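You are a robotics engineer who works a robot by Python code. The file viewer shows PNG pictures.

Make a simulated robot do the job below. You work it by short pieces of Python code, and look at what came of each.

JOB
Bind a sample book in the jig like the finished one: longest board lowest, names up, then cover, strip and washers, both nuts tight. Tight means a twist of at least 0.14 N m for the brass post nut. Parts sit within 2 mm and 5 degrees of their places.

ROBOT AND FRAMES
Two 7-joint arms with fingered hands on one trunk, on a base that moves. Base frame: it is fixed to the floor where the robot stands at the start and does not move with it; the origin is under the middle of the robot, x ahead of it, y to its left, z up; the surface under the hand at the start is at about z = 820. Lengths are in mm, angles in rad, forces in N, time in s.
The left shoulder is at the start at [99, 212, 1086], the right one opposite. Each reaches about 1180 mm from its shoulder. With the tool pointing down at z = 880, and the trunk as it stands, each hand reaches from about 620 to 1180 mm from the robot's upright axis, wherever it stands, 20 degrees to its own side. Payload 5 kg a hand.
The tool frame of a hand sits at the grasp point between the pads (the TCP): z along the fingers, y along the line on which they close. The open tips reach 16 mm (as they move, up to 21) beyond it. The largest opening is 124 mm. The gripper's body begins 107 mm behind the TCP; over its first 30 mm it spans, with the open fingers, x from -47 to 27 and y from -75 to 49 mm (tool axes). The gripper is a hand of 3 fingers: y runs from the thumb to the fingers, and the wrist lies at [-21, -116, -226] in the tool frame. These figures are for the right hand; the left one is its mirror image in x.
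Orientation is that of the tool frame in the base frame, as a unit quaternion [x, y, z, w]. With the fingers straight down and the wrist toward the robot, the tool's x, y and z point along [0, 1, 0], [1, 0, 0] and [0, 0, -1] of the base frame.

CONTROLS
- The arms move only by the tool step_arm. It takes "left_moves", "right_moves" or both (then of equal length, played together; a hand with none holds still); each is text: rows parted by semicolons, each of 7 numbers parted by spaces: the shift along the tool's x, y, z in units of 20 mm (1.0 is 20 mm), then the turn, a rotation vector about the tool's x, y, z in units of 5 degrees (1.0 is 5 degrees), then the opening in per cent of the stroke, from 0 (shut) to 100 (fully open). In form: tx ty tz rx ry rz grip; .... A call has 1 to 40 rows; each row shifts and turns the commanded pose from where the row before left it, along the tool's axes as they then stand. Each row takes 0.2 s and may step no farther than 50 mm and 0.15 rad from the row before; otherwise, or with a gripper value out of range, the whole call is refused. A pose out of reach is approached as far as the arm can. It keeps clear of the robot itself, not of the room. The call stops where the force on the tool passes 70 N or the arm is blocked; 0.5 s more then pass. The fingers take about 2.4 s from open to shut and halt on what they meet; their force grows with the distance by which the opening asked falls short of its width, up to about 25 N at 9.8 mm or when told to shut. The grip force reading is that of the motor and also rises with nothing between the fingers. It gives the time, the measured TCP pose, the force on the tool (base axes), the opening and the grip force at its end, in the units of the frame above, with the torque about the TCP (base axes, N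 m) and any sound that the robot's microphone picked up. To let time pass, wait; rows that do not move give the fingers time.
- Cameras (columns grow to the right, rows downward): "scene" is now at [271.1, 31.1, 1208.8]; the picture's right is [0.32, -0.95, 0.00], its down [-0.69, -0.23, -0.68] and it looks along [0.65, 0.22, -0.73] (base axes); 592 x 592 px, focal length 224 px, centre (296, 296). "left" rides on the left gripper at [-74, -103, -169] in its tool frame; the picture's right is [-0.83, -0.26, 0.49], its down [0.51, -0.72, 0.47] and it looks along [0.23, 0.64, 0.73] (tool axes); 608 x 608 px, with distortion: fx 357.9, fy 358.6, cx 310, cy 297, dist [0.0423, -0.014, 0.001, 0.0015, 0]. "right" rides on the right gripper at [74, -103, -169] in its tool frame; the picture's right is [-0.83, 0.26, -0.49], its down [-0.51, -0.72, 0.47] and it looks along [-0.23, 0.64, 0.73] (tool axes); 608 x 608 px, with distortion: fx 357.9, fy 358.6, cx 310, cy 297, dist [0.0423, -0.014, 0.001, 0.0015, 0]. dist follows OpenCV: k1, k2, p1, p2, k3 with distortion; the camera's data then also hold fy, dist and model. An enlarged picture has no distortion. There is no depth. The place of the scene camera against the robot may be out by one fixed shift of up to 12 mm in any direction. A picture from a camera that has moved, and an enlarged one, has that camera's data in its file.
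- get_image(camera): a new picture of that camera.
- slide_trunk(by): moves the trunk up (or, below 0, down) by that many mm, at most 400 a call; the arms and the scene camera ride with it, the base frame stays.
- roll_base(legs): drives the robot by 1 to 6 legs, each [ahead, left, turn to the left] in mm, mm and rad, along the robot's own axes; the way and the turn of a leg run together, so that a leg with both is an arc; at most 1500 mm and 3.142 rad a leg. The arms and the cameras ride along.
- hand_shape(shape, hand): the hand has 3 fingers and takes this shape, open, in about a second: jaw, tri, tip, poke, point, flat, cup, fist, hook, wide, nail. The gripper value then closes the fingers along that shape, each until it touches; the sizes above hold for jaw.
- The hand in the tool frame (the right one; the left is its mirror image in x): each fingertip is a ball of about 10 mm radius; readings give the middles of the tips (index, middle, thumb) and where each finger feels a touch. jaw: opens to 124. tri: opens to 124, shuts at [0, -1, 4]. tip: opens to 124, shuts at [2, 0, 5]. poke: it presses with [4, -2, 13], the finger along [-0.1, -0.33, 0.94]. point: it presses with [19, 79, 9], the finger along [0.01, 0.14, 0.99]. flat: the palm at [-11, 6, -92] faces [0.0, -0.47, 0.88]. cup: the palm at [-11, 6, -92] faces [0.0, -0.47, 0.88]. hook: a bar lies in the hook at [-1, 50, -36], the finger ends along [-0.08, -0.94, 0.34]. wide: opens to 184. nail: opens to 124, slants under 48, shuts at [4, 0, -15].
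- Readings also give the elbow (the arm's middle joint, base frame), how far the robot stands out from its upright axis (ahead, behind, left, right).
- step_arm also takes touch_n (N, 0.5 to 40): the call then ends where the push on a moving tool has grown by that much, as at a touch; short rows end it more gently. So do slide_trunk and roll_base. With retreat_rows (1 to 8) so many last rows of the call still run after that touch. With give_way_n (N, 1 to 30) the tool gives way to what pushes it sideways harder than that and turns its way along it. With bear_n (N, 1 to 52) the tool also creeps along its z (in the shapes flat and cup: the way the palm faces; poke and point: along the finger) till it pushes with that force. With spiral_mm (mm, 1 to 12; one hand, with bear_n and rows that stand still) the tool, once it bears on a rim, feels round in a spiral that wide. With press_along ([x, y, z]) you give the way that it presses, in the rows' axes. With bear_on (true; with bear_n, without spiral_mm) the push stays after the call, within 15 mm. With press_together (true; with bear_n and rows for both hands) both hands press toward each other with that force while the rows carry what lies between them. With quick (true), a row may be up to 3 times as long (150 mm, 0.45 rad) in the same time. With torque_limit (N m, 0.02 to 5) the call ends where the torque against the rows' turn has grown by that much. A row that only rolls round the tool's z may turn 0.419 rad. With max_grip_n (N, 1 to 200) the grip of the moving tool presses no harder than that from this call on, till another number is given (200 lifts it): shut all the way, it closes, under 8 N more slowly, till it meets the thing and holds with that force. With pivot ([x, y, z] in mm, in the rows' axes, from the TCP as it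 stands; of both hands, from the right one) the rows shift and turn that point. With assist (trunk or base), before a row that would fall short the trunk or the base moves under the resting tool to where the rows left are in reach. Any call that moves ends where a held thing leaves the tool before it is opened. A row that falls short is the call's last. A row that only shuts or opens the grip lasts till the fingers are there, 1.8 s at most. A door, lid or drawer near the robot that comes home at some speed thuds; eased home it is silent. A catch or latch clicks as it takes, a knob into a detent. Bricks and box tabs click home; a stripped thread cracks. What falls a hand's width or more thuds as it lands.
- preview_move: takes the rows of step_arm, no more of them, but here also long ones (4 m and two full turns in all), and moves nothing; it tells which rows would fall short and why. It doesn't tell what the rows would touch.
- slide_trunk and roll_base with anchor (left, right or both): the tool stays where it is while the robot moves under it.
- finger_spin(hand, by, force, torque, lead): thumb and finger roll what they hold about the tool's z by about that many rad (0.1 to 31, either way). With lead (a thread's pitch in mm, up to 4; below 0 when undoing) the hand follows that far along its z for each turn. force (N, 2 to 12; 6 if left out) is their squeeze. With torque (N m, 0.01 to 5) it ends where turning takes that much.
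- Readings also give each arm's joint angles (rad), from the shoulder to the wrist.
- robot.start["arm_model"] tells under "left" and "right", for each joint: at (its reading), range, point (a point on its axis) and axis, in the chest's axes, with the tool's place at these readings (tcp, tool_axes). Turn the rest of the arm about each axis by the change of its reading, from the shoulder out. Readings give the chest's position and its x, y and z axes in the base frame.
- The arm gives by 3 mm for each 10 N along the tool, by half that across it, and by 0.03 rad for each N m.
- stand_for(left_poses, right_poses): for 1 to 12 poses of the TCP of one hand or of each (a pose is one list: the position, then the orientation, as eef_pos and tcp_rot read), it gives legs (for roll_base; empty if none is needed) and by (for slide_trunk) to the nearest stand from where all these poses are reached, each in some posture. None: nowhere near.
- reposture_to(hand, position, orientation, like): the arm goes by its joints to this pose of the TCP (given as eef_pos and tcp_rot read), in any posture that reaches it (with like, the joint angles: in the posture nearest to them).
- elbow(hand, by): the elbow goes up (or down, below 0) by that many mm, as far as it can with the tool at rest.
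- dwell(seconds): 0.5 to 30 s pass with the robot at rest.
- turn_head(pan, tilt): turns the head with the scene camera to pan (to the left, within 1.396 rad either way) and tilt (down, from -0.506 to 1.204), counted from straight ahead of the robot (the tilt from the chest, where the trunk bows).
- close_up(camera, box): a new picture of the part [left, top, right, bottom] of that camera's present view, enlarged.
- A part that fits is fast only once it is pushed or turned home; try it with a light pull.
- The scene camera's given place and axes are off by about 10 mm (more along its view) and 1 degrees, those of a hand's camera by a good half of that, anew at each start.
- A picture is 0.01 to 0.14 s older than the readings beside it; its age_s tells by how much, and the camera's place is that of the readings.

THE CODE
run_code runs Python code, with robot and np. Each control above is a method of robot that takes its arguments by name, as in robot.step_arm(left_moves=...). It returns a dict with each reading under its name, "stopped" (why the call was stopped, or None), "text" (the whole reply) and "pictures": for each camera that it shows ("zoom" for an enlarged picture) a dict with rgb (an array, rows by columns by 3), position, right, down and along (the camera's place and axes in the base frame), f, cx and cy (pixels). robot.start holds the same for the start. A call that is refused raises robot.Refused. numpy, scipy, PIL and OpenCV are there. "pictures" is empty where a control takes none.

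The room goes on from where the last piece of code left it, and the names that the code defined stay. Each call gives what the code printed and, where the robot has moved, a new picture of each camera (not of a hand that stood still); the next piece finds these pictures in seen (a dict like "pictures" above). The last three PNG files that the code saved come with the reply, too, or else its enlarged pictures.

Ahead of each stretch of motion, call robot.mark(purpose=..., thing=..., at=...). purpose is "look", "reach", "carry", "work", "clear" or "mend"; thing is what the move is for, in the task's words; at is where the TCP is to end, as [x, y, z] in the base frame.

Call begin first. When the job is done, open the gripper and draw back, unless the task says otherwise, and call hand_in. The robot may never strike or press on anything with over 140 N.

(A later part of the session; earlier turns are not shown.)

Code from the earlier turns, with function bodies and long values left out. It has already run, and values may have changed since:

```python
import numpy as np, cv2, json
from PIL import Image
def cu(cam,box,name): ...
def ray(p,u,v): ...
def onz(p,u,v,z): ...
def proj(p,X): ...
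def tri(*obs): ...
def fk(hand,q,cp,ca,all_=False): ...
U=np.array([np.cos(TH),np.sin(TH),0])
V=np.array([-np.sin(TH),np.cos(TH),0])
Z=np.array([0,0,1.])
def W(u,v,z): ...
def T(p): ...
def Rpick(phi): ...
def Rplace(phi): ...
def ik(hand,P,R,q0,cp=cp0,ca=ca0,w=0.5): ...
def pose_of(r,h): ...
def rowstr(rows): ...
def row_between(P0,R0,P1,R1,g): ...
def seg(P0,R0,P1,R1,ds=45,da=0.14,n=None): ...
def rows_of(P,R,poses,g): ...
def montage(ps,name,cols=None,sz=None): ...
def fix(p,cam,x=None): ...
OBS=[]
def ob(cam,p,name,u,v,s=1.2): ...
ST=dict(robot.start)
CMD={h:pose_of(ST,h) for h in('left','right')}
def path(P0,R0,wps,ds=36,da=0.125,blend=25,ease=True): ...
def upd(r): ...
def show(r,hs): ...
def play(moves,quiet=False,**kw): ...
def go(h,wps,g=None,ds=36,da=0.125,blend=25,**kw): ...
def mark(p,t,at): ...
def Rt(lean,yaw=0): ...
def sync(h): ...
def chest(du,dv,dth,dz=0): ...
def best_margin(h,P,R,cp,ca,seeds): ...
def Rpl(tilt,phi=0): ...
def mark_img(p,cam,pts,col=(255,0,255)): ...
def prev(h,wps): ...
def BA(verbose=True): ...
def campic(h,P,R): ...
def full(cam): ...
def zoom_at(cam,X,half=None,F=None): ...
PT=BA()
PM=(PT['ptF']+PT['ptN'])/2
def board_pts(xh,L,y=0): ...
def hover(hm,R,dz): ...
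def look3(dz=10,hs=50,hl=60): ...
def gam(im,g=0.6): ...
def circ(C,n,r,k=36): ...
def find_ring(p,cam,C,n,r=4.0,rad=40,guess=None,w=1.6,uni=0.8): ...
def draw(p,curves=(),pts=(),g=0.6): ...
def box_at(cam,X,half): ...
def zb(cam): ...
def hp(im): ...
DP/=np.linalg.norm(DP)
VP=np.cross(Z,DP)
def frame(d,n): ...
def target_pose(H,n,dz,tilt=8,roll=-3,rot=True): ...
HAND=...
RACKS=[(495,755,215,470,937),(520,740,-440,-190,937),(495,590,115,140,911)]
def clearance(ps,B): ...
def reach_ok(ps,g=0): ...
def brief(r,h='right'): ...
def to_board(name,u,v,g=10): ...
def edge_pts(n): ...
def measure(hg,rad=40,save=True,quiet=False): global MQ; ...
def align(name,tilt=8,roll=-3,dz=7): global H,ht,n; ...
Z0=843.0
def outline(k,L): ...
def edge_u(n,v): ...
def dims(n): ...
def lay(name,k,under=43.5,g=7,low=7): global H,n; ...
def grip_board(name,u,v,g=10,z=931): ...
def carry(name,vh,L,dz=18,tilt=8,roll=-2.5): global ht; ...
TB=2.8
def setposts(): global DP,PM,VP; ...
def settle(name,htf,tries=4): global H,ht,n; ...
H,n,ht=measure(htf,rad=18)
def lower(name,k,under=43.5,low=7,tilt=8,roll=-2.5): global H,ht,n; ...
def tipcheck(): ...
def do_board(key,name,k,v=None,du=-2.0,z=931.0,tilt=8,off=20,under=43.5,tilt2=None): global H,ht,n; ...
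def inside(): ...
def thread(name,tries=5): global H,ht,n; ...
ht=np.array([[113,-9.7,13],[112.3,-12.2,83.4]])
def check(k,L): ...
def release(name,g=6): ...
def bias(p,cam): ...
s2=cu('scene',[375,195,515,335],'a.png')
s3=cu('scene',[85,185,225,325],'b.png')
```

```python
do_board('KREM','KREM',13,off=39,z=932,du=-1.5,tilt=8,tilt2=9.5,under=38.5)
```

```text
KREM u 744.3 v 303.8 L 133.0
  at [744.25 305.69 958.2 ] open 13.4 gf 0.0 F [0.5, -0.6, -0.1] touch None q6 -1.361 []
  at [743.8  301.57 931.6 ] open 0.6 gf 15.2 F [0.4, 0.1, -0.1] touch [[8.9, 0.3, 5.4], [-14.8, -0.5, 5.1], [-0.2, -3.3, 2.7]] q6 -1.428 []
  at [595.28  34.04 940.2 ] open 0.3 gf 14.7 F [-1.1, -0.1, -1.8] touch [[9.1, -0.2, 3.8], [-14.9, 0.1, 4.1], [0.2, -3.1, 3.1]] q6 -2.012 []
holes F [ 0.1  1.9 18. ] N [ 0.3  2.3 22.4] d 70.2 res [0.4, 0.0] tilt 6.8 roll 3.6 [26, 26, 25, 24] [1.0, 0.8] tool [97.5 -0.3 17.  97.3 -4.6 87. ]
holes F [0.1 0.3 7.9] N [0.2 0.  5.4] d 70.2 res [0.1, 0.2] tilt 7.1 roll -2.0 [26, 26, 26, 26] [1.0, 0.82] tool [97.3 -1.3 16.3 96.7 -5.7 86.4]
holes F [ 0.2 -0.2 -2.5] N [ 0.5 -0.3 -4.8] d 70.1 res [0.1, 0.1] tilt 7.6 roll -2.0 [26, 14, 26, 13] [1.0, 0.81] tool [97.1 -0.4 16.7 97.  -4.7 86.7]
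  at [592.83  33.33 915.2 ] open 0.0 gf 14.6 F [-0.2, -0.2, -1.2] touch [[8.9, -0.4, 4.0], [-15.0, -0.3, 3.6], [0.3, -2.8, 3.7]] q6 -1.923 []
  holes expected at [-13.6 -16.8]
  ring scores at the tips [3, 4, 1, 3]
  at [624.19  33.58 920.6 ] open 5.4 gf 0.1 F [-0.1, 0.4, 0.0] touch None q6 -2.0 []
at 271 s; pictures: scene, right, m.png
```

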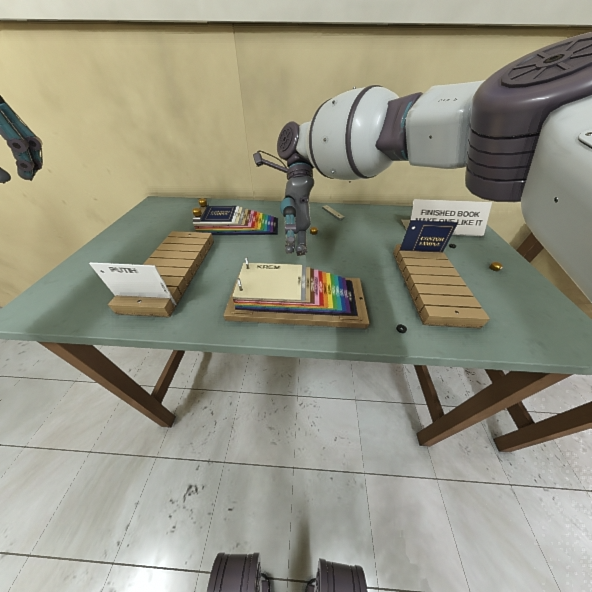

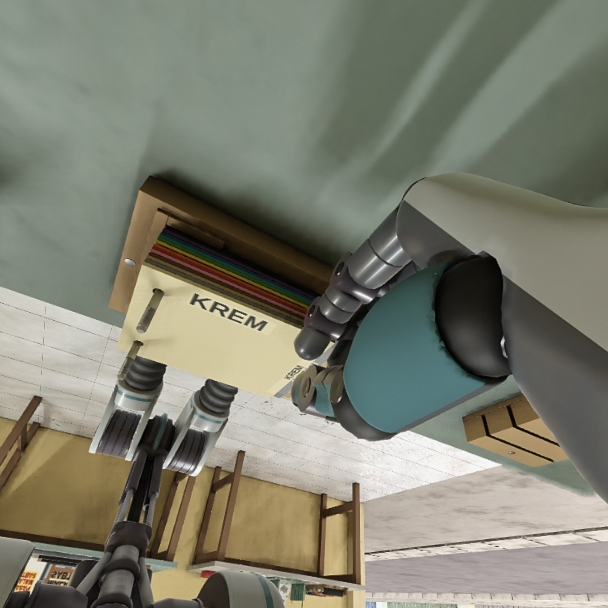

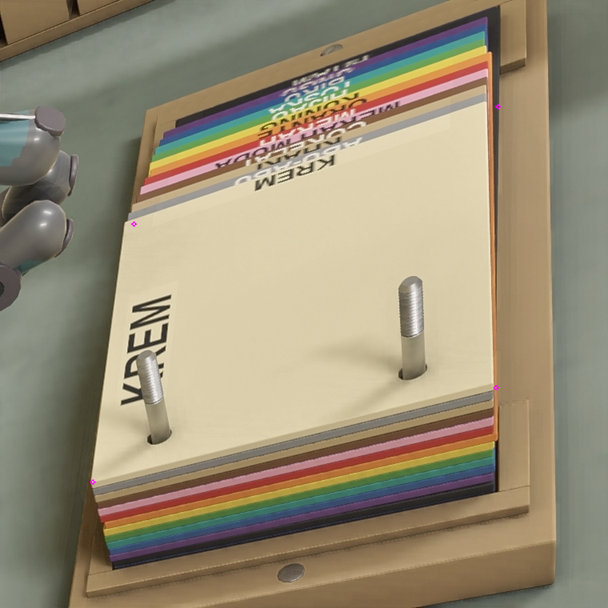

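```python
do_board('PUTIH','PUTIH',14,off=35,z=932,du=-1.5,tilt=8.5,tilt2=10.2,under=38.5)
```

```text
PUTIH u 501.6 v 308.2 L 125.6
  at [501.52 306.91 956.  ] open 11.3 gf 0.0 F [-0.3, -0.7, -0.4] touch None q6 -1.618 []
  at [504.88 309.13 932.9 ] open 1.3 gf 14.6 F [0.8, -0.6, -0.5] touch [[8.8, 1.6, 4.3], [-15.6, 1.2, 5.3], [0.1, -2.7, 2.1]] q6 -1.606 []
  at [593.91  44.72 937.8 ] open 1.1 gf 15.2 F [-0.9, -0.4, 0.1] touch [[7.6, 0.9, 4.6], [-15.0, 0.4, 3.7], [0.1, -2.3, 3.0]] q6 -2.011 []
holes F [-1.6 -0.5 14. ] N [-1.5 -1.3 16.7] d 70.2 res [0.2, 0.1] tilt 8.7 roll 2.0 [26, 26, 26, 25] [1.0, 0.83] tool [84.6  1.9 17.6 83.2 -0.4 87.7]
holes F [-0.7  1.1  8. ] N [-0.6  0.7  5. ] d 70.2 res [0.2, 0.2] tilt 7.8 roll -2.5 [26, 26, 26, 26] [1.0, 0.8] tool [84.9  0.9 17.4 83.2 -1.4 87.6]
holes F [ 0.2  0.1 -2.7] N [ 0.5 -0.3 -5.6] d 70.0 res [0.2, 0.1] tilt 7.3 roll -2.4 [26, 10, 25, 7] [1.0, 0.8] tool [86.2  0.3 17.8 84.7 -2.  87.7]
  at [592.31  44.51 918.3 ] open 1.1 gf 15.3 F [0.0, 0.2, -1.0] touch [[7.6, 0.8, 4.3], [-15.4, -0.5, 3.9], [0.2, -2.4, 3.8]] q6 -1.934 []
  holes expected at [ -9.2 -12.3]
  ring scores at the tips [5, 4, 0, 2]
  at [625.38  45.78 921.4 ] open 8.0 gf 0.0 F [-0.1, -0.8, 1.2] touch None q6 -2.007 []
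at 288 s; pictures: scene, right, m.png
```

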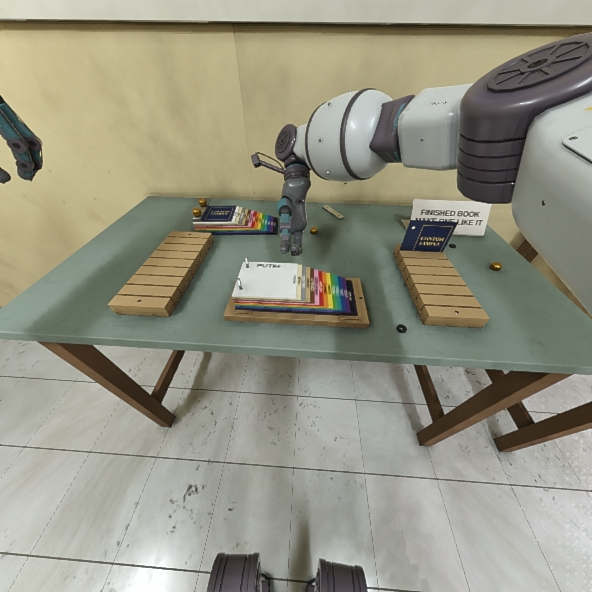

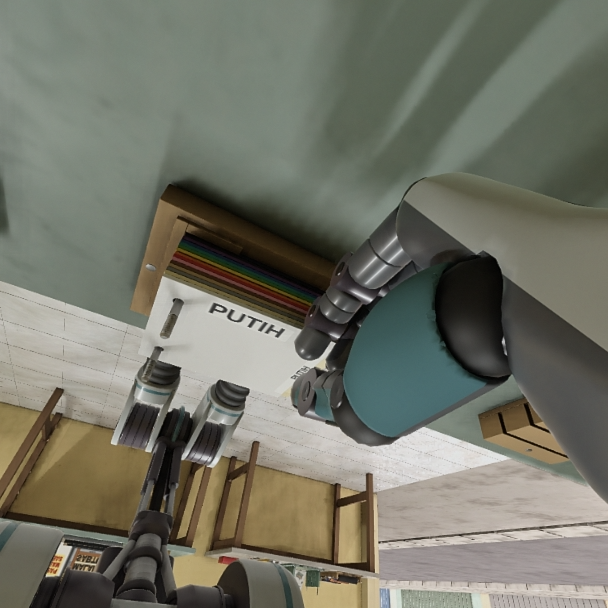

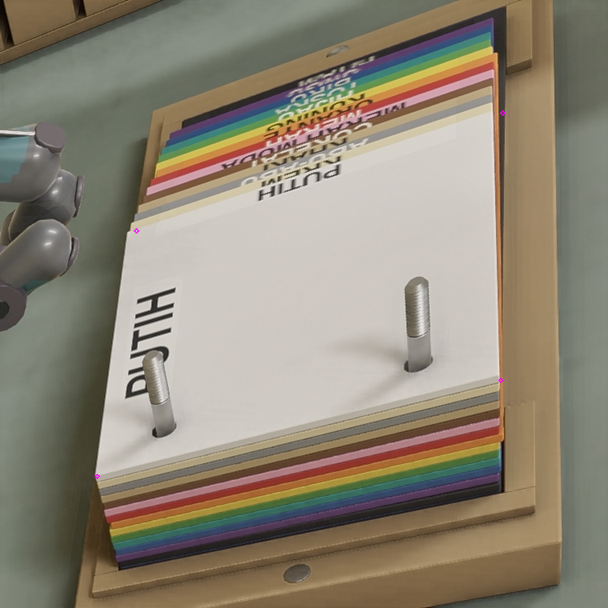

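```python
s4=cu('scene',[395,195,515,315],'a.png'); s5=cu('scene',[180,175,280,275],'b.png')
print(proj(fix(s4,'scene'),np.array([PT['COVER_l'],PT['COVER_r']])))
```

```text
[[ 77.38 125.26]
 [314.59 134.68]]
at 288 s; pictures: a.png, b.png
```

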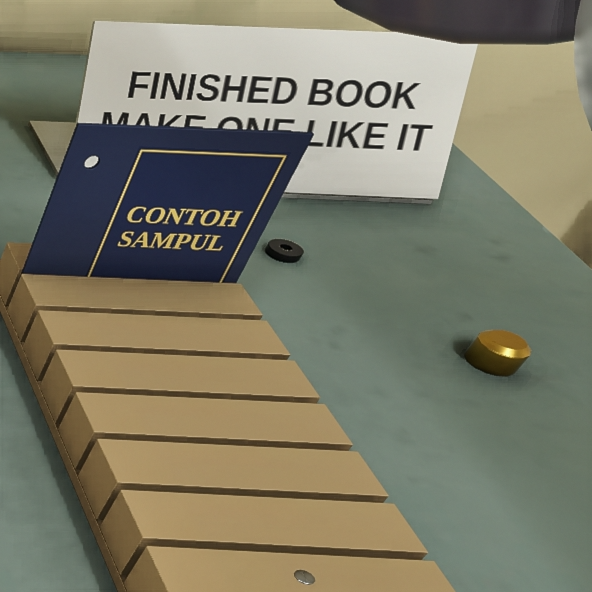

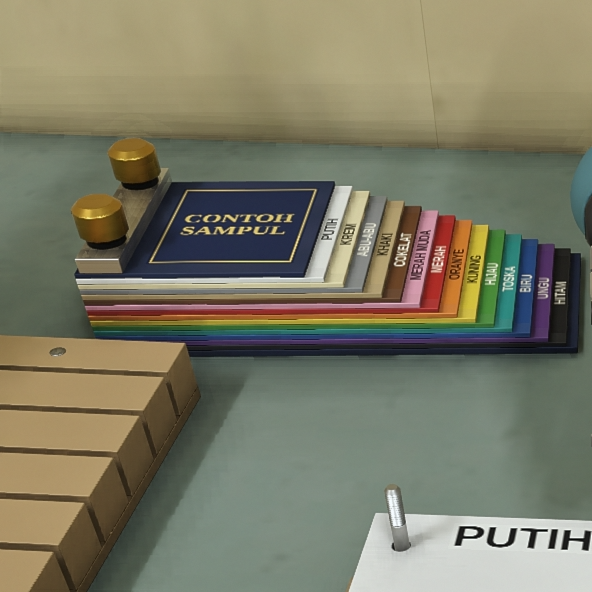

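```python
def do_cover():
    global H,n,ht
    vh,L=dims('COVER'); v=vh+14.2-L/2-32; u=edge_u('COVER',v)-1.5; name='cover'; print(u,v,L)
    def tb():
        sync('right'); P,R=CMD['right']; p=T(P); Rg=Rt(2.7,0.4); end=W(u+1.2,v,957)
        ps=path(P,R,[(W(p[0]+8,p[1]-12,975),Rt(78)),(W((p[0]+u)/2,-150,1012),Rt(48)),(W(u+3,v+25,998),Rg),(W(u+2,v,980),Rg),(end,Rg)],ds=36,da=0.125,blend=25)
        c=clearance(ps,HAND); assert min(c[:-4])>12,c
        reach_ok(ps); mark('reach','cover',W(u,v,932)); r=play({'right':(ps,10)},quiet=True); brief(r); assert not r['stopped']
    tb(); grip_board(name,u,v,z=932.3); carry(name,vh,L,tilt=8.5,roll=1.0,dz=17)
    H,n,ht=measure(ht,rad=80); align(name,tilt=9.5,roll=-2.0,dz=6.0); thread(name)
    print(lower(name,15,38,tilt=11.5,roll=-2.0))
_mark=mark
def mark(p,t,at): _mark(p,'cover' if t=='board cover' else t,at)
do_cover()
```

```text
730.8117764892678 -349.19847354646606 118.41893939341645
  at [ 733.11 -347.63  958.5 ] open 12.4 gf 0.2 F [-0.6, 0.3, -0.9] touch None q6 -1.127 []
  at [ 730.38 -352.19  932.3 ] open 1.4 gf 15.2 F [-0.1, 0.2, -0.1] touch [[8.8, 0.9, 4.9], [-15.5, 1.1, 4.4], [0.5, -1.8, 2.5]] q6 -1.1 []
  at [592.64  48.56 941.4 ] open 0.4 gf 15.1 F [0.2, -0.3, -0.5] touch [[9.0, -0.3, 3.3], [-15.6, 0.7, 4.3], [-0.9, -3.6, 3.5]] q6 -2.018 []
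holes F [-2.3 -0.5 23.6] N [-2.2 -1.2 27.5] d 70.3 res [0.2, 0.0] tilt 5.0 roll 3.1 [25, 24, 22, 21] [1.0, 0.84] tool [80.1 -5.8 16.5 78.9 -9.3 86.7]
holes F [-0.5  0.6  6.6] N [-0.5  0.6  3.9] d 70.3 res [0.2, 0.0] tilt 9.2 roll -2.1 [25, 25, 24, 24] [1.0, 0.81] tool [81.4 -6.  17.6 80.1 -9.6 87.8]
holes F [-0.1  0.5 -1.3] N [ 0.   0.3 -3.8] d 70.2 res [0.1, 0.1] tilt 9.0 roll -2.1 [25, 20, 25, 20] [1.0, 0.81] tool [80.  -6.  17.6 78.4 -9.7 87.7]
  at [593.91  50.3  919.3 ] open 0.9 gf 14.9 F [0.7, -1.3, -0.3] touch [[8.9, 0.1, 4.2], [-15.9, 0.5, 3.8], [0.6, -2.3, 2.4]] q6 -1.962 []
  holes expected at [ -9.3 -12.1]
  ring scores at the tips [3, 3, 2, 0]
True
at 304 s; pictures: scene, right, m.png
```

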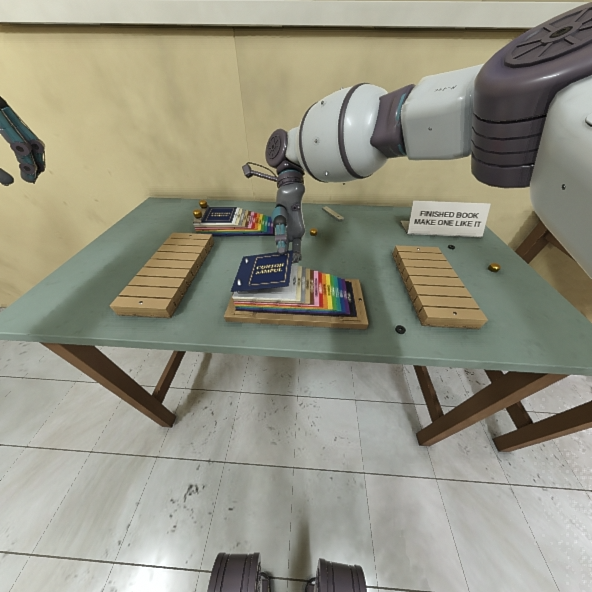

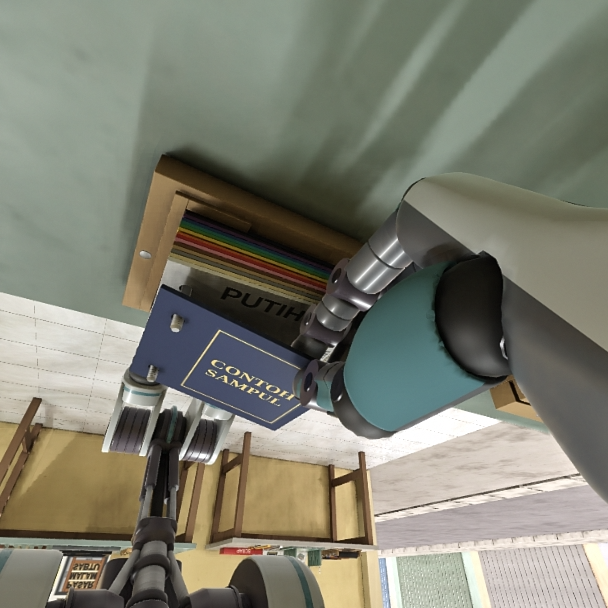

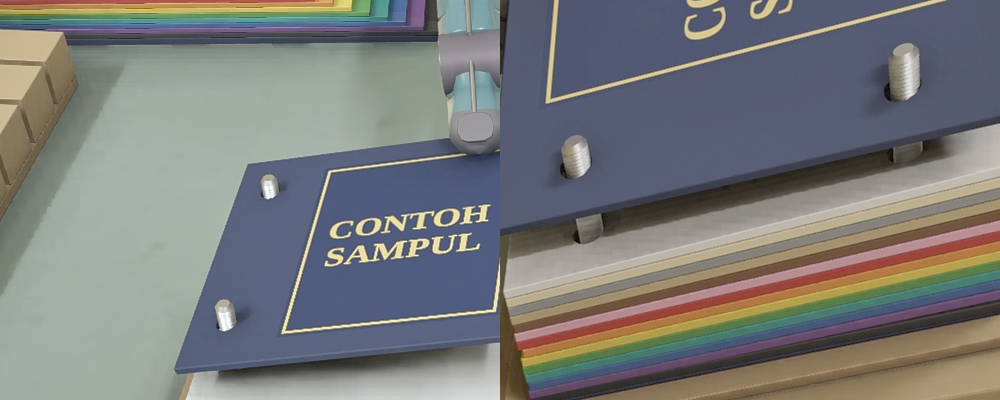

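```python
release('cover'); check(15,117)
s6=cu('scene',[215,225,375,345],'a.png')
```

```text
at [625.17  49.75 923.8 ] open 8.5 gf 0.1 F [-0.2, 0.5, -0.3] touch None q6 -2.009 []
at 305 s; pictures: scene, right, m.png, a.png
```

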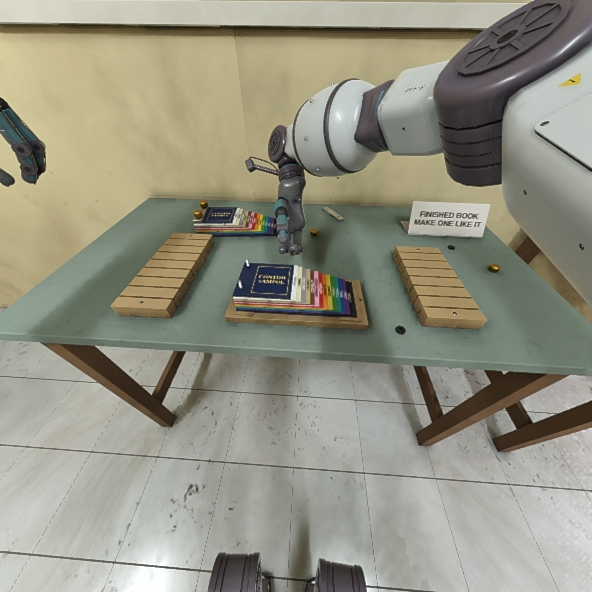

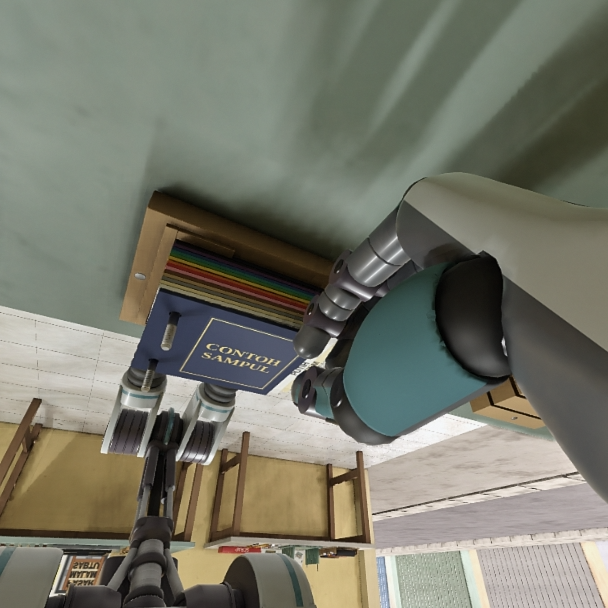

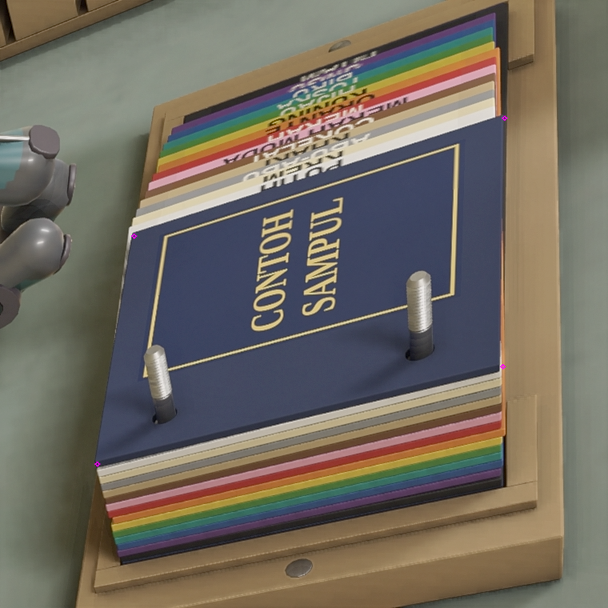

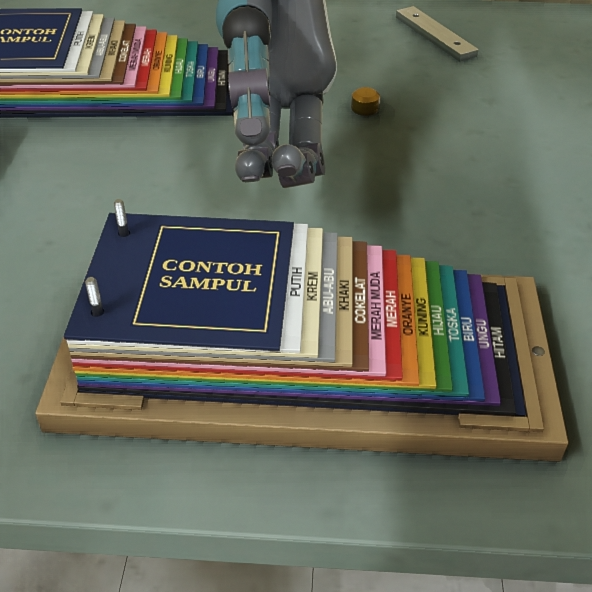

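```python
YAW=np.degrees(np.arctan2(DP@V,DP@U)); print(YAW,T(PM),T(PM-VP*180), T(PT['corner']),T(PT['ccFL']))
RACKS[:]=[(495,755,280,410,850),(500,760,-380,-250,850),(485,602,20,145,912)]
c=PM-VP*180; cu_,cv_=T(c)[:2]; Rs=Rt(0,YAW)
sync('right')
ps=path(*CMD['right'],[(W(630,35,965),Rt(75)),(W(575,-35,975),Rt(18)),(W(cu_+2,cv_,930),Rs),(W(cu_+2,cv_,890),Rs)],ds=30,da=0.125,blend=25)
g=np.interp(np.arange(len(ps)),[0,3,len(ps)-5,len(ps)],[7,7,100,100]); print(len(ps),clearance(ps,HAND))
reach_ok(ps); mark('reach','stack of boards',W(cu_+2,cv_,855))
r=play({'right':(ps,g)},quiet=True); brief(r); print(r['right_fingertips'])
q1=zoom_at('left',[W(cu_,cv_+40,865)],70); q2=cu('right',[0,200,460,608],'b.png')
Image.fromarray(gam(q1['rgb'],0.75)).save('a.png')
```

```text
0.33405121517568476 [542.7  128.75 911.09] [543.75 -51.25 911.09] [ 598.52 -114.28  842.88] [597.39 142.61 842.54]
17 [999, 999, 999, 999, 999, 47, 47, 47, 260, 240, 241, 234, 214, 999, 999, 999, 999]
  at [547.64 -51.15 891.  ] open 112.1 gf 0.1 F [-0.3, 0.9, -0.1] touch None q6 -1.335 []
[[7.8, 64.0, 5.5], [-15.8, 65.7, 4.4], [-1.1, -66.9, 3.4]]
at 310 s; pictures: scene, right, b.png, a.png
```

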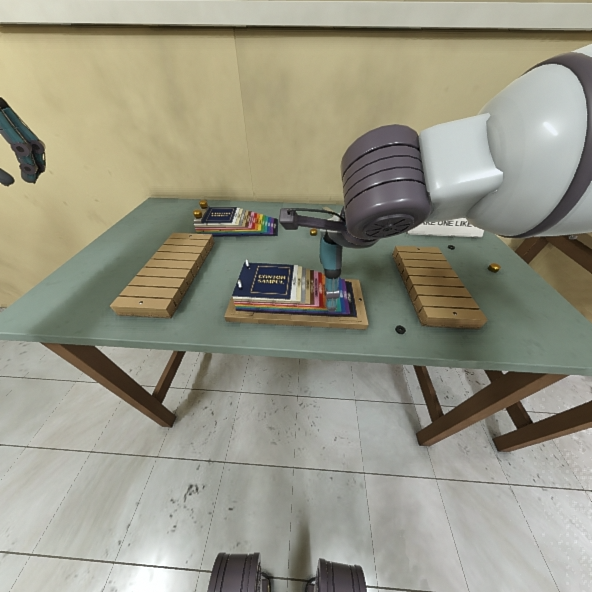

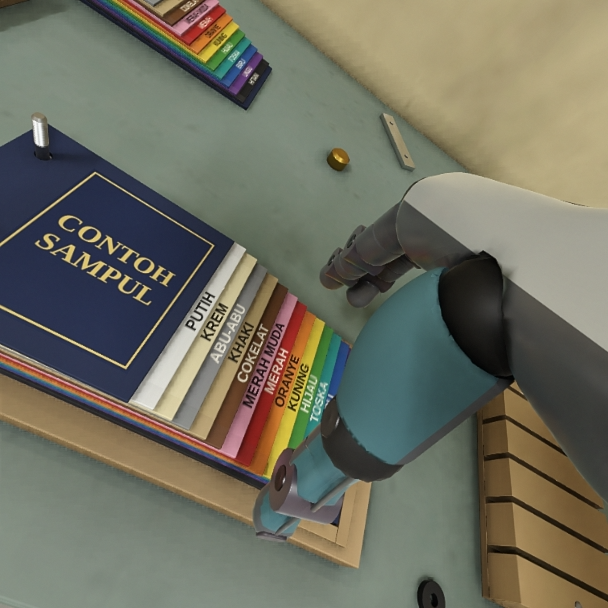

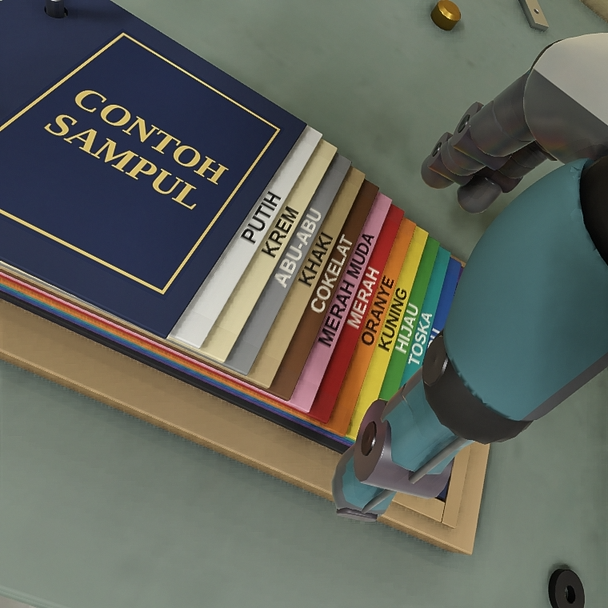

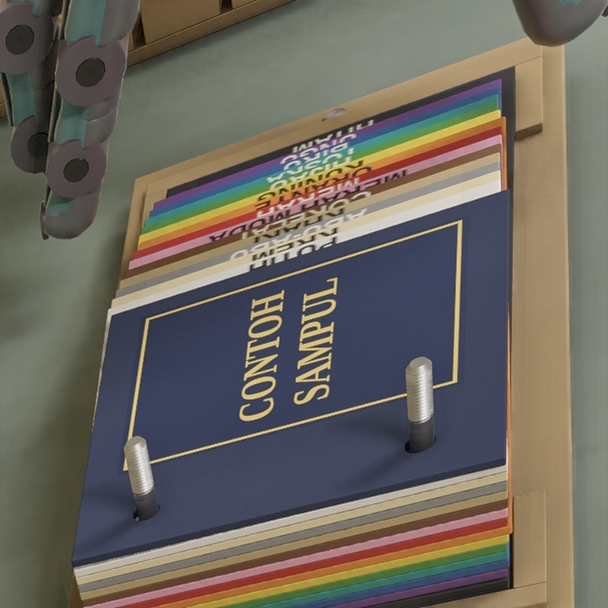

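```python
sync('right'); P,R=CMD['right']; tgt=W(cu_+2,cv_,855.0); p1=W(cu_+2,cv_,886)
r=play({'right':([(p1,R)]+seg(p1,R,tgt,R,n=7),100)},quiet=True,touch_n=3); brief(r); print(r['right_fingertips'])
q1=zoom_at('left',[W(cu_,cv_+10,860)],62); Image.fromarray(gam(q1['rgb'],0.75)).save('a.png')
```

```text
at [543.44 -50.99 855.2 ] open 119.3 gf 0.1 F [0.1, -0.8, 1.6] touch [[11.0, 55.8, -10.0], None, None] q6 -1.326 []
[[8.9, 71.3, 3.9], [-16.2, 71.0, 4.3], [0.3, -72.2, 1.7]]
at 312 s; pictures: scene, right, a.png
```

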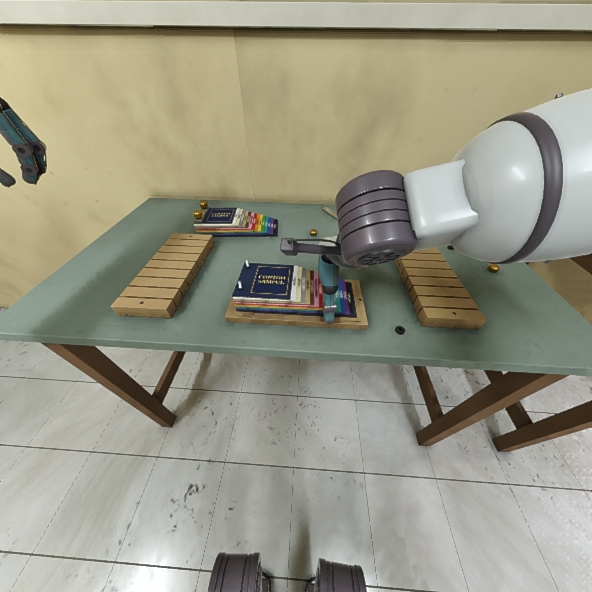

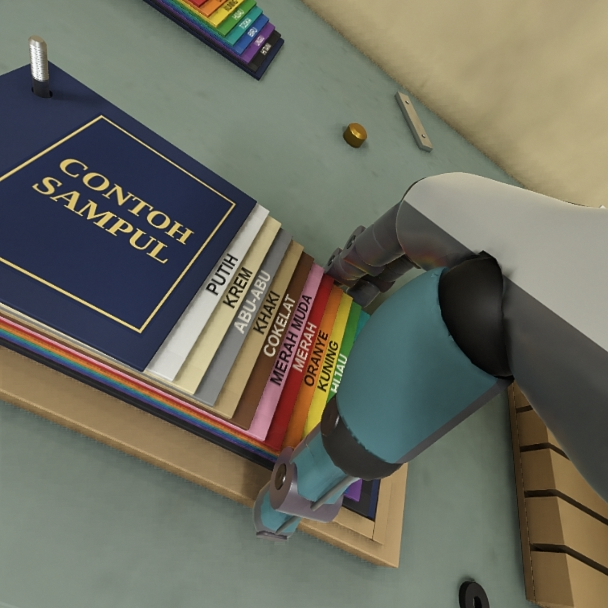

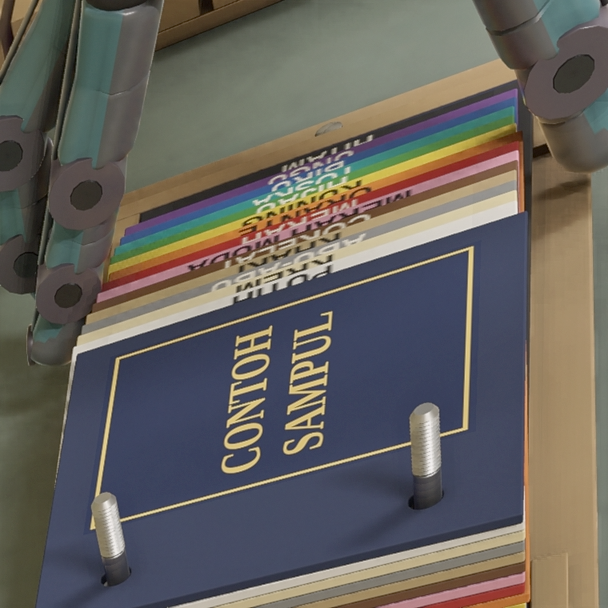

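```python
LEN=[249.4-9.45*i for i in range(15)]
def corners(side):
    out=[]
    for k in range(1,16):
        c=PM.copy(); c[2]=Z0+TB*k; out.append(c+DP*side*55.2+VP*(14-LEN[k-1]))
    return np.array(out)
def stackview(name='m.png'):
    ims=[]; p0=zb('left'); bs0,q=bias(p0,'left')
    for side in(1,-1):
        C=corners(side); p=zoom_at('left',C,51); bs=bs0*p['f']/p0['f']; px=proj(fix(p,'left'),C)+bs
        x0=int(px[:,0].mean())-60; y0=max(int(px[:,1].min())-25,0); s=3.5
        im=cv2.resize(gam(p['rgb'],0.7)[y0:y0+230,x0:x0+120],None,fx=s,fy=s,interpolation=cv2.INTER_CUBIC)
        for x in ((px-[x0,y0])+0.5)*s-0.5: cv2.circle(im,(int(x[0]*16),int(x[1]*16)),3*16,(255,0,255),1,cv2.LINE_AA,4)
        ims.append(im)
    print('px per mm',(proj(fix(p,'left'),C[5])-proj(fix(p,'left'),C[5]+DP))[0]*s)
    montage(ims,name)
stackview()
```

```text
px per mm [17.73 -6.07]
at 312 s; pictures: m.png
```

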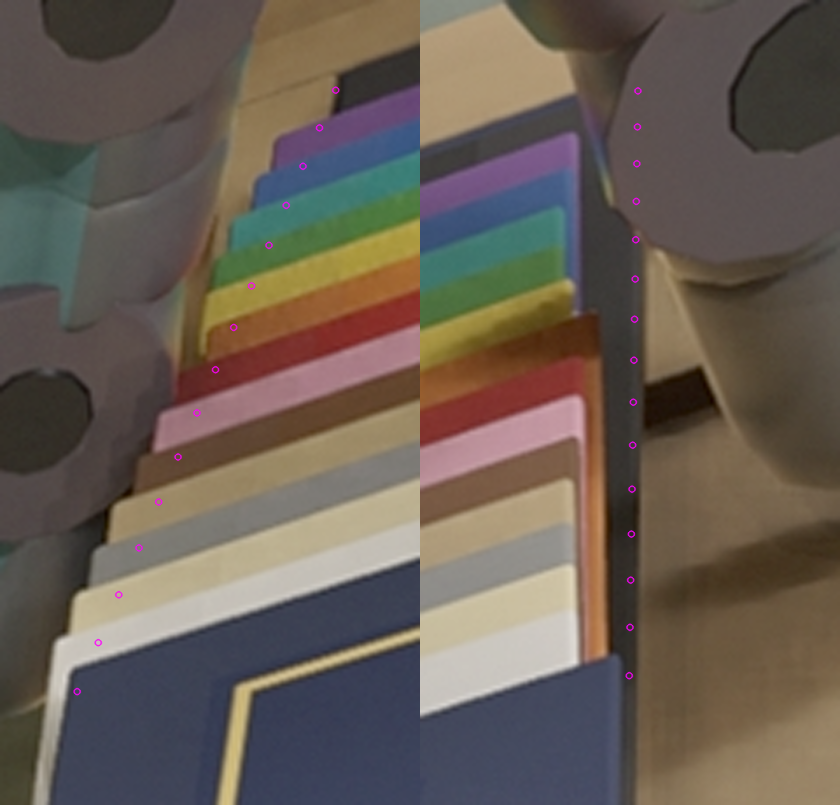

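```python
sync('right'); P,R=CMD['right']
p1=W(545.5,-55,858.5); p2=W(545.5,-80,858.5); p3=W(538.3,-80,858.3)
mark('work','stack of boards',p3)
r=play({'right':([(p1,R)]+seg(p1,R,p2,R,n=3)+seg(p2,R,p3,R,n=4),100)},quiet=True,touch_n=10); brief(r); print(r['right_fingertips'])
stackview()
```

```text
at [538.94 -80.4  857.9 ] open 119.3 gf 0.0 F [-0.2, 0.3, -0.5] touch [[9.4, 61.3, 3.5], None, None] q6 -1.309 []
[[7.2, 71.6, 3.8], [-16.2, 71.0, 4.3], [0.3, -72.2, 1.7]]
px per mm [17.74 -6.07]
at 314 s; pictures: scene, right, m.png
```

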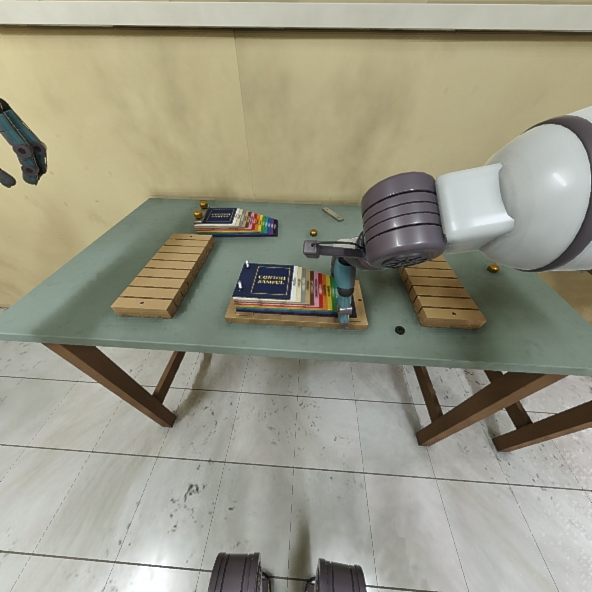

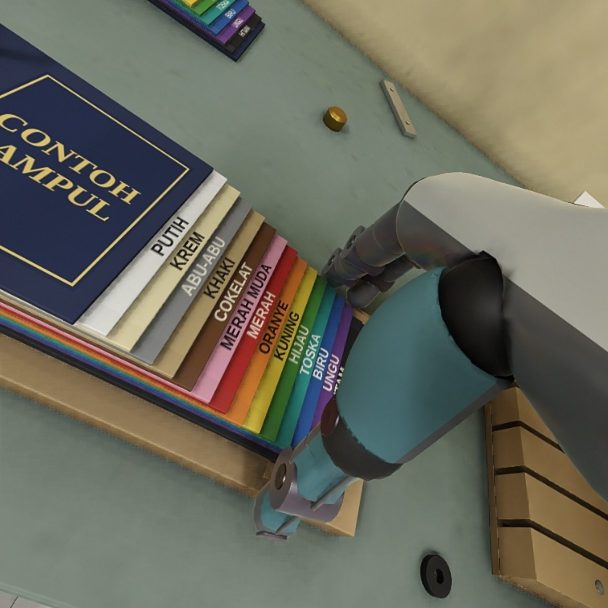

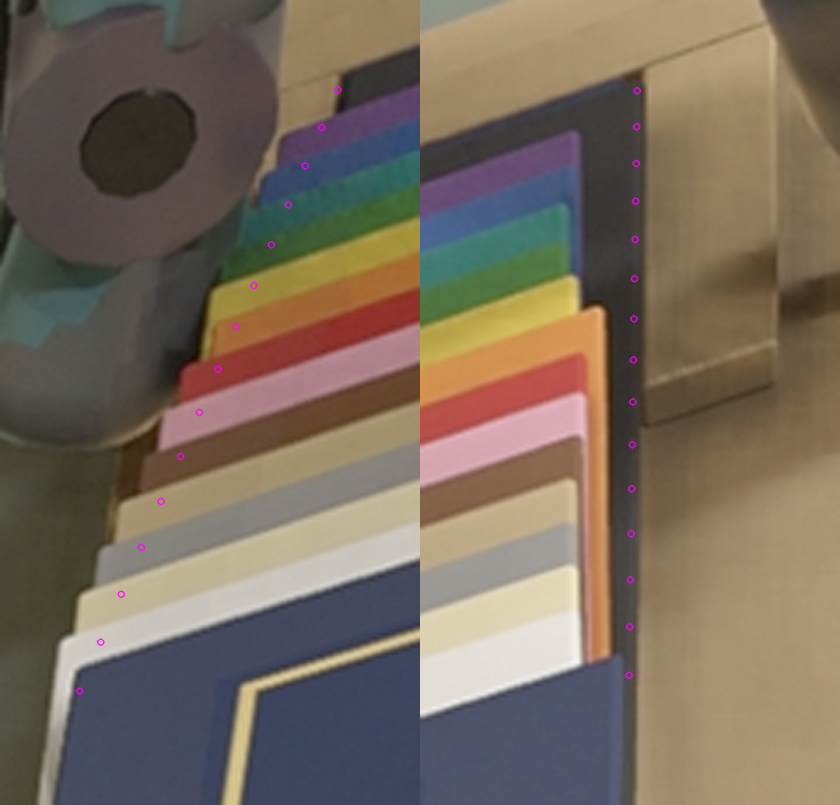

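```python
sync('right'); P,R=CMD['right']; p3=P+W(-3.5,0,0)
r=play({'right':(seg(P,R,p3,R,n=3),100)},quiet=True,touch_n=12); brief(r); print(r['right_fingertips'])
stackview()
```

```text
at [535.79 -79.79 858.2 ] open 117.8 gf 0.0 F [1.3, -0.4, 0.7] touch [[11.1, 62.7, 3.2], None, None] q6 -1.314 []
[[7.8, 70.5, 3.5], [-16.2, 71.0, 4.3], [0.3, -72.2, 1.7]]
px per mm [17.73 -6.07]
at 316 s; pictures: scene, m.png
```

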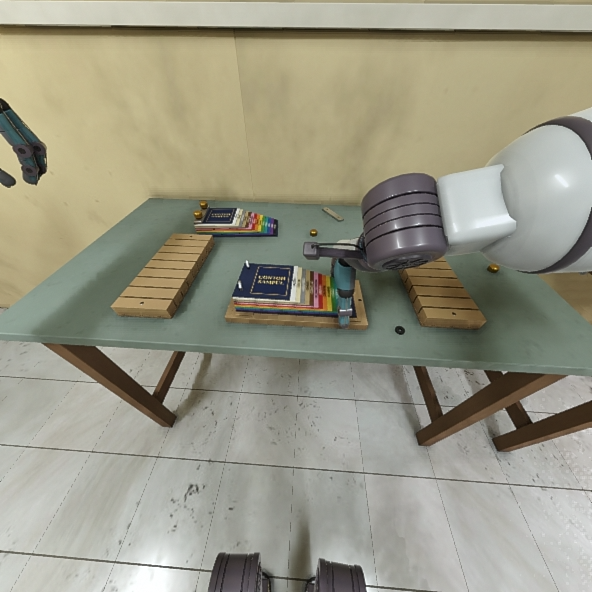

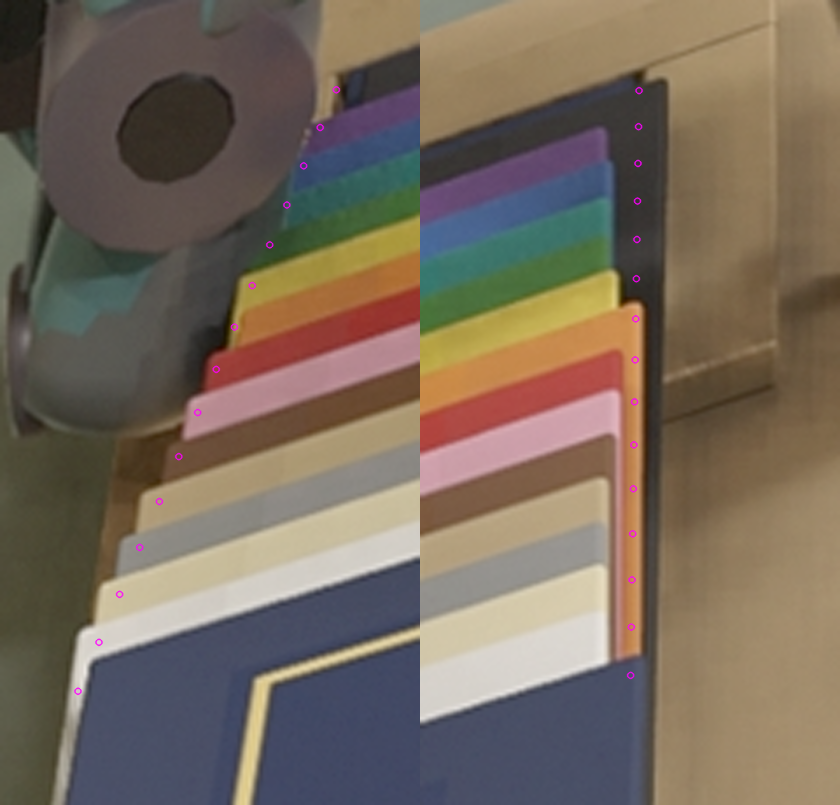

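```python
for n_ in('sh1','sh2','sc1','sc2','sc3','sc4','nut1','fb1'): print(n_,T(PT[n_]))
SC=(PT['sh1']+PT['sh2'])/2; d=T(PT['sh1']-PT['sh2']); az=np.degrees(np.arctan2(d[1],d[0])); print(T(SC),az)
Rg=Rt(-2,az-90); s=T(SC)
sync('right'); P,R=CMD['right']; p=T(P)
mark('clear','stack of boards',W(p[0]+7,p[1],900))
ps=[(P+W(4,0,1),R),(P+W(7,0,8),R),(P+W(7,0,25),R),(P+W(9,0,50),R)]
ps2=path(ps[-1][0],R,[(W(620,-82,940),Rt(0,-8)),(W(s[0]-40,s[1],920),Rt(-2,az-85)),(W(s[0],s[1],895),Rg),(W(s[0],s[1],875),Rg)],ds=38,blend=30)[1:]
g=np.r_[[100]*6,np.interp(np.arange(len(ps2)-2),[0,1],[60,29])]
reach_ok(ps+ps2); mark('reach','strip',W(s[0],s[1],838))
r=play({'right':(ps+ps2,g)},quiet=True); brief(r); print(r['right_fingertips'])
t1=zoom_at('right',[SC],90); Image.fromarray(mark_img(t1,'right',PT.values())).save('a.png')
stackview()
```

```text
sh1 [1027.89  -71.96  832.19]
sh2 [ 969.5  -110.49  831.9 ]
sc1 [1038.18  -52.46  831.93]
sc2 [1050.04  -70.13  832.36]
sc3 [ 959.04 -130.3   831.77]
sc4 [ 946.89 -112.54  831.54]
nut1 [851.88 -21.72 838.82]
fb1 [938.26 105.86 826.9 ]
[998.7  -91.23 832.04] 33.42205597801834
Traceback (most recent call last):
  File "code88", line 11, in <module>
    r=play({'right':(ps+ps2,g)},quiet=True); brief(r); print(r['right_fingertips'])
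  File "code10", line 47, in play
    r=upd(robot.step_arm(**args,**kw))
          ~~~~~~~~~~~~~~^^^^^^^^^^^^^
Refused: row 5 steps farther than a row can; nothing moved
at 316 s; pictures: scene
```

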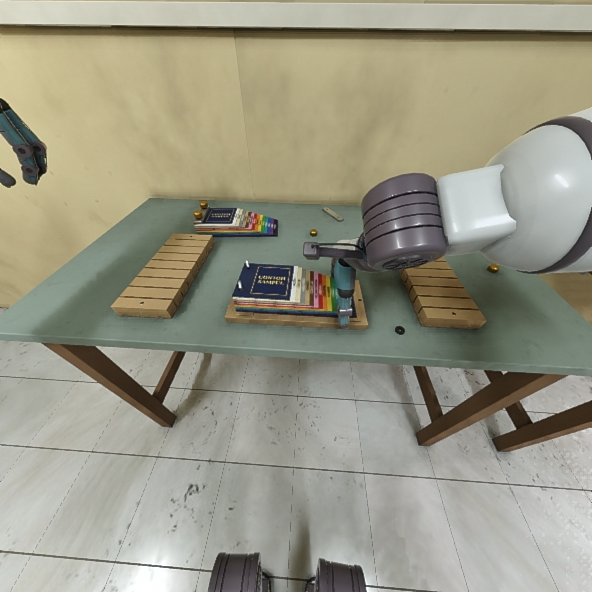

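```python
mark('clear','stack of boards',ps[-1][0]); r=play({'right':(ps,100)},quiet=True); brief(r)
sync('right')
ps2=path(*CMD['right'],[(W(620,-82,940),Rt(0,-8)),(W(s[0]-40,s[1],920),Rt(-2,az-85)),(W(s[0],s[1],895),Rg),(W(s[0],s[1],875),Rg)],ds=38,blend=30)
reach_ok(ps2); mark('reach','strip',W(s[0],s[1],838))
r=play({'right':(ps2,29)},quiet=True); brief(r); print(r['right_fingertips'])
t1=zoom_at('right',[SC],90); Image.fromarray(mark_img(t1,'right',PT.values())).save('a.png')
stackview()
```

```text
at [544.94 -78.75 908.3 ] open 121.5 gf 0.2 F [-0.5, -0.1, 0.0] touch None q6 -1.323 []
  at [999.16 -89.73 875.4 ] open 37.5 gf 0.1 F [-0.6, -0.1, -0.2] touch None q6 -1.426 []
[[8.6, 27.0, 5.4], [-16.6, 27.8, 5.1], [-0.1, -29.2, 3.5]]
px per mm [17.72 -6.07]
at 321 s; pictures: scene, right, a.png, m.png
```

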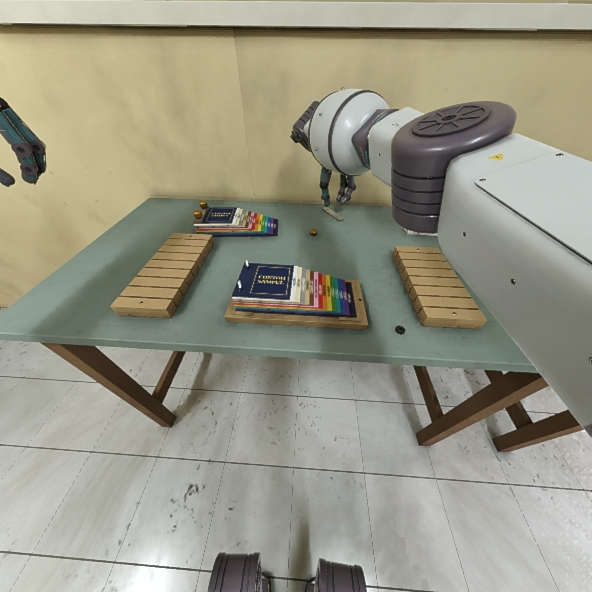

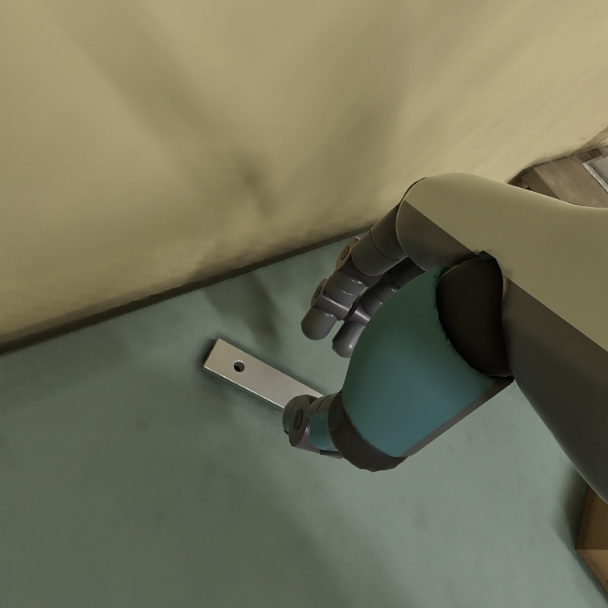

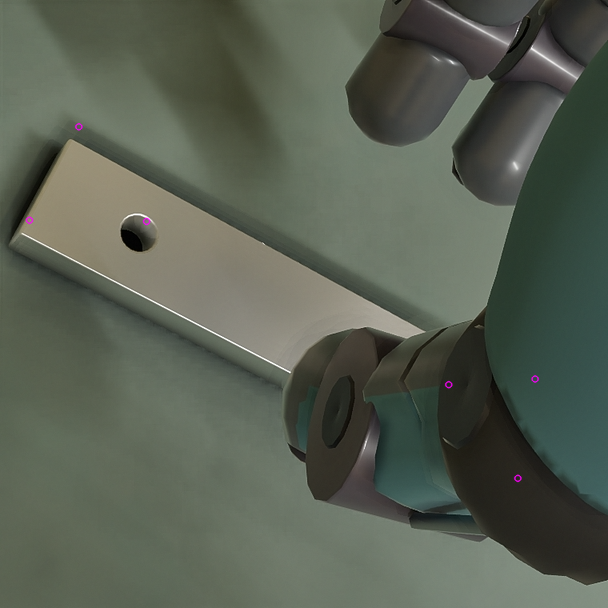

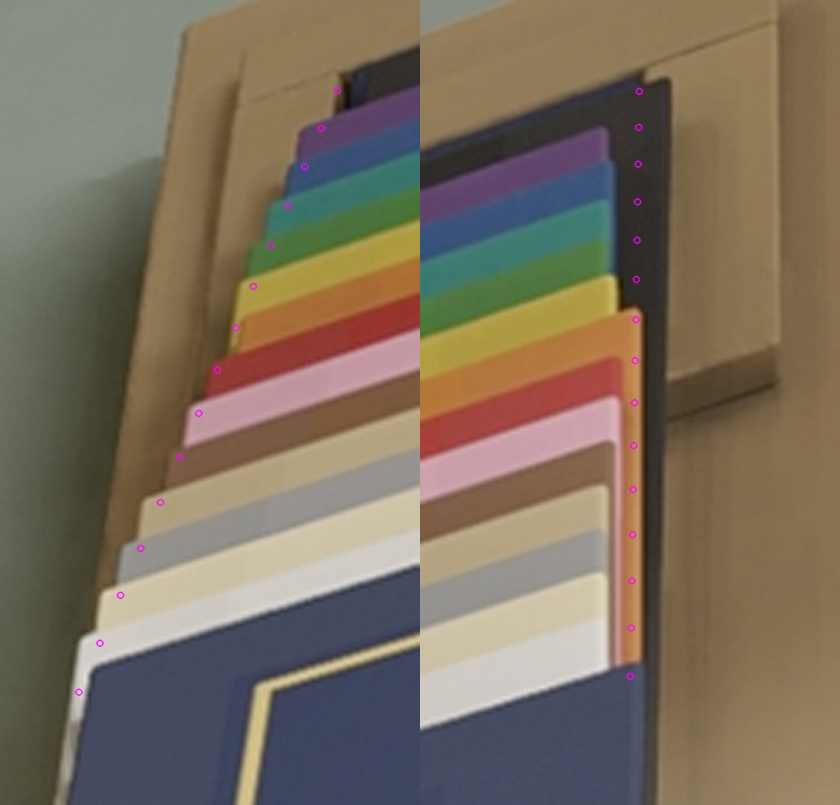

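```python
ft=fix(t1,'right')
for nm,uv in(('sh1',(139,233)),('sc1',(20,233)),('sc2',(70,139))):
    o=[(fix(x[1],x[0]),x[3],x[4]) for x in OBS if x[2]==nm and x[0]=='right']+[(ft,*uv)]
    X,e=tri(*o); print(nm,T(X),e,[T(onz(ft,*uv,z)) for z in(829,832)])
X=onz(ft,139,233,830)
for rr in(3.3,3.5,3.75,4.0): print(rr,find_ring(t1,'right',X,Z,r=rr,rad=3,guess=(139,233))[:2])
P,R=pose_of(ST,'right'); print(R.T@(X-P),R.T@(onz(ft,20,233,830)-P),R.T@(onz(ft,70,139,830)-P),R.T@(onz(ft,290,372,830)-P),R.T@(onz(ft,422,330,830)-P))
```

```text
sh1 [1027.46  -71.3   831.88] [0.6, 1.1, 1.7] [array([1026.98,  -71.13,  829.  ]), array([1026.56,  -69.51,  832.  ])]
sc1 [1037.79  -51.72  831.55] [0.7, 1.1, 1.8] [array([1037.32,  -51.09,  829.  ]), array([1036.75,  -49.76,  832.  ])]
sc2 [1049.53  -69.4   832.15] [0.7, 1.5, 2.0] [array([1049.29,  -69.06,  829.  ]), array([1048.55,  -67.47,  832.  ])]
3.3 (array([137.75, 237.09]), 7.1273627281188965)
3.5 (array([137.74, 234.95]), 8.0054931640625)
3.75 (array([137.91, 231.66]), 11.768722534179688)
4.0 (array([138.49, 232.4 ]), 17.825855255126953)
[33.5  -2.05 45.46] [ 53.12 -12.94  45.18] [53.13  8.54 45.87] [ -3.95 -12.87  45.  ] [-28.63   8.48  45.6 ]
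at 321 s; pictures: none, as the robot has not moved
```

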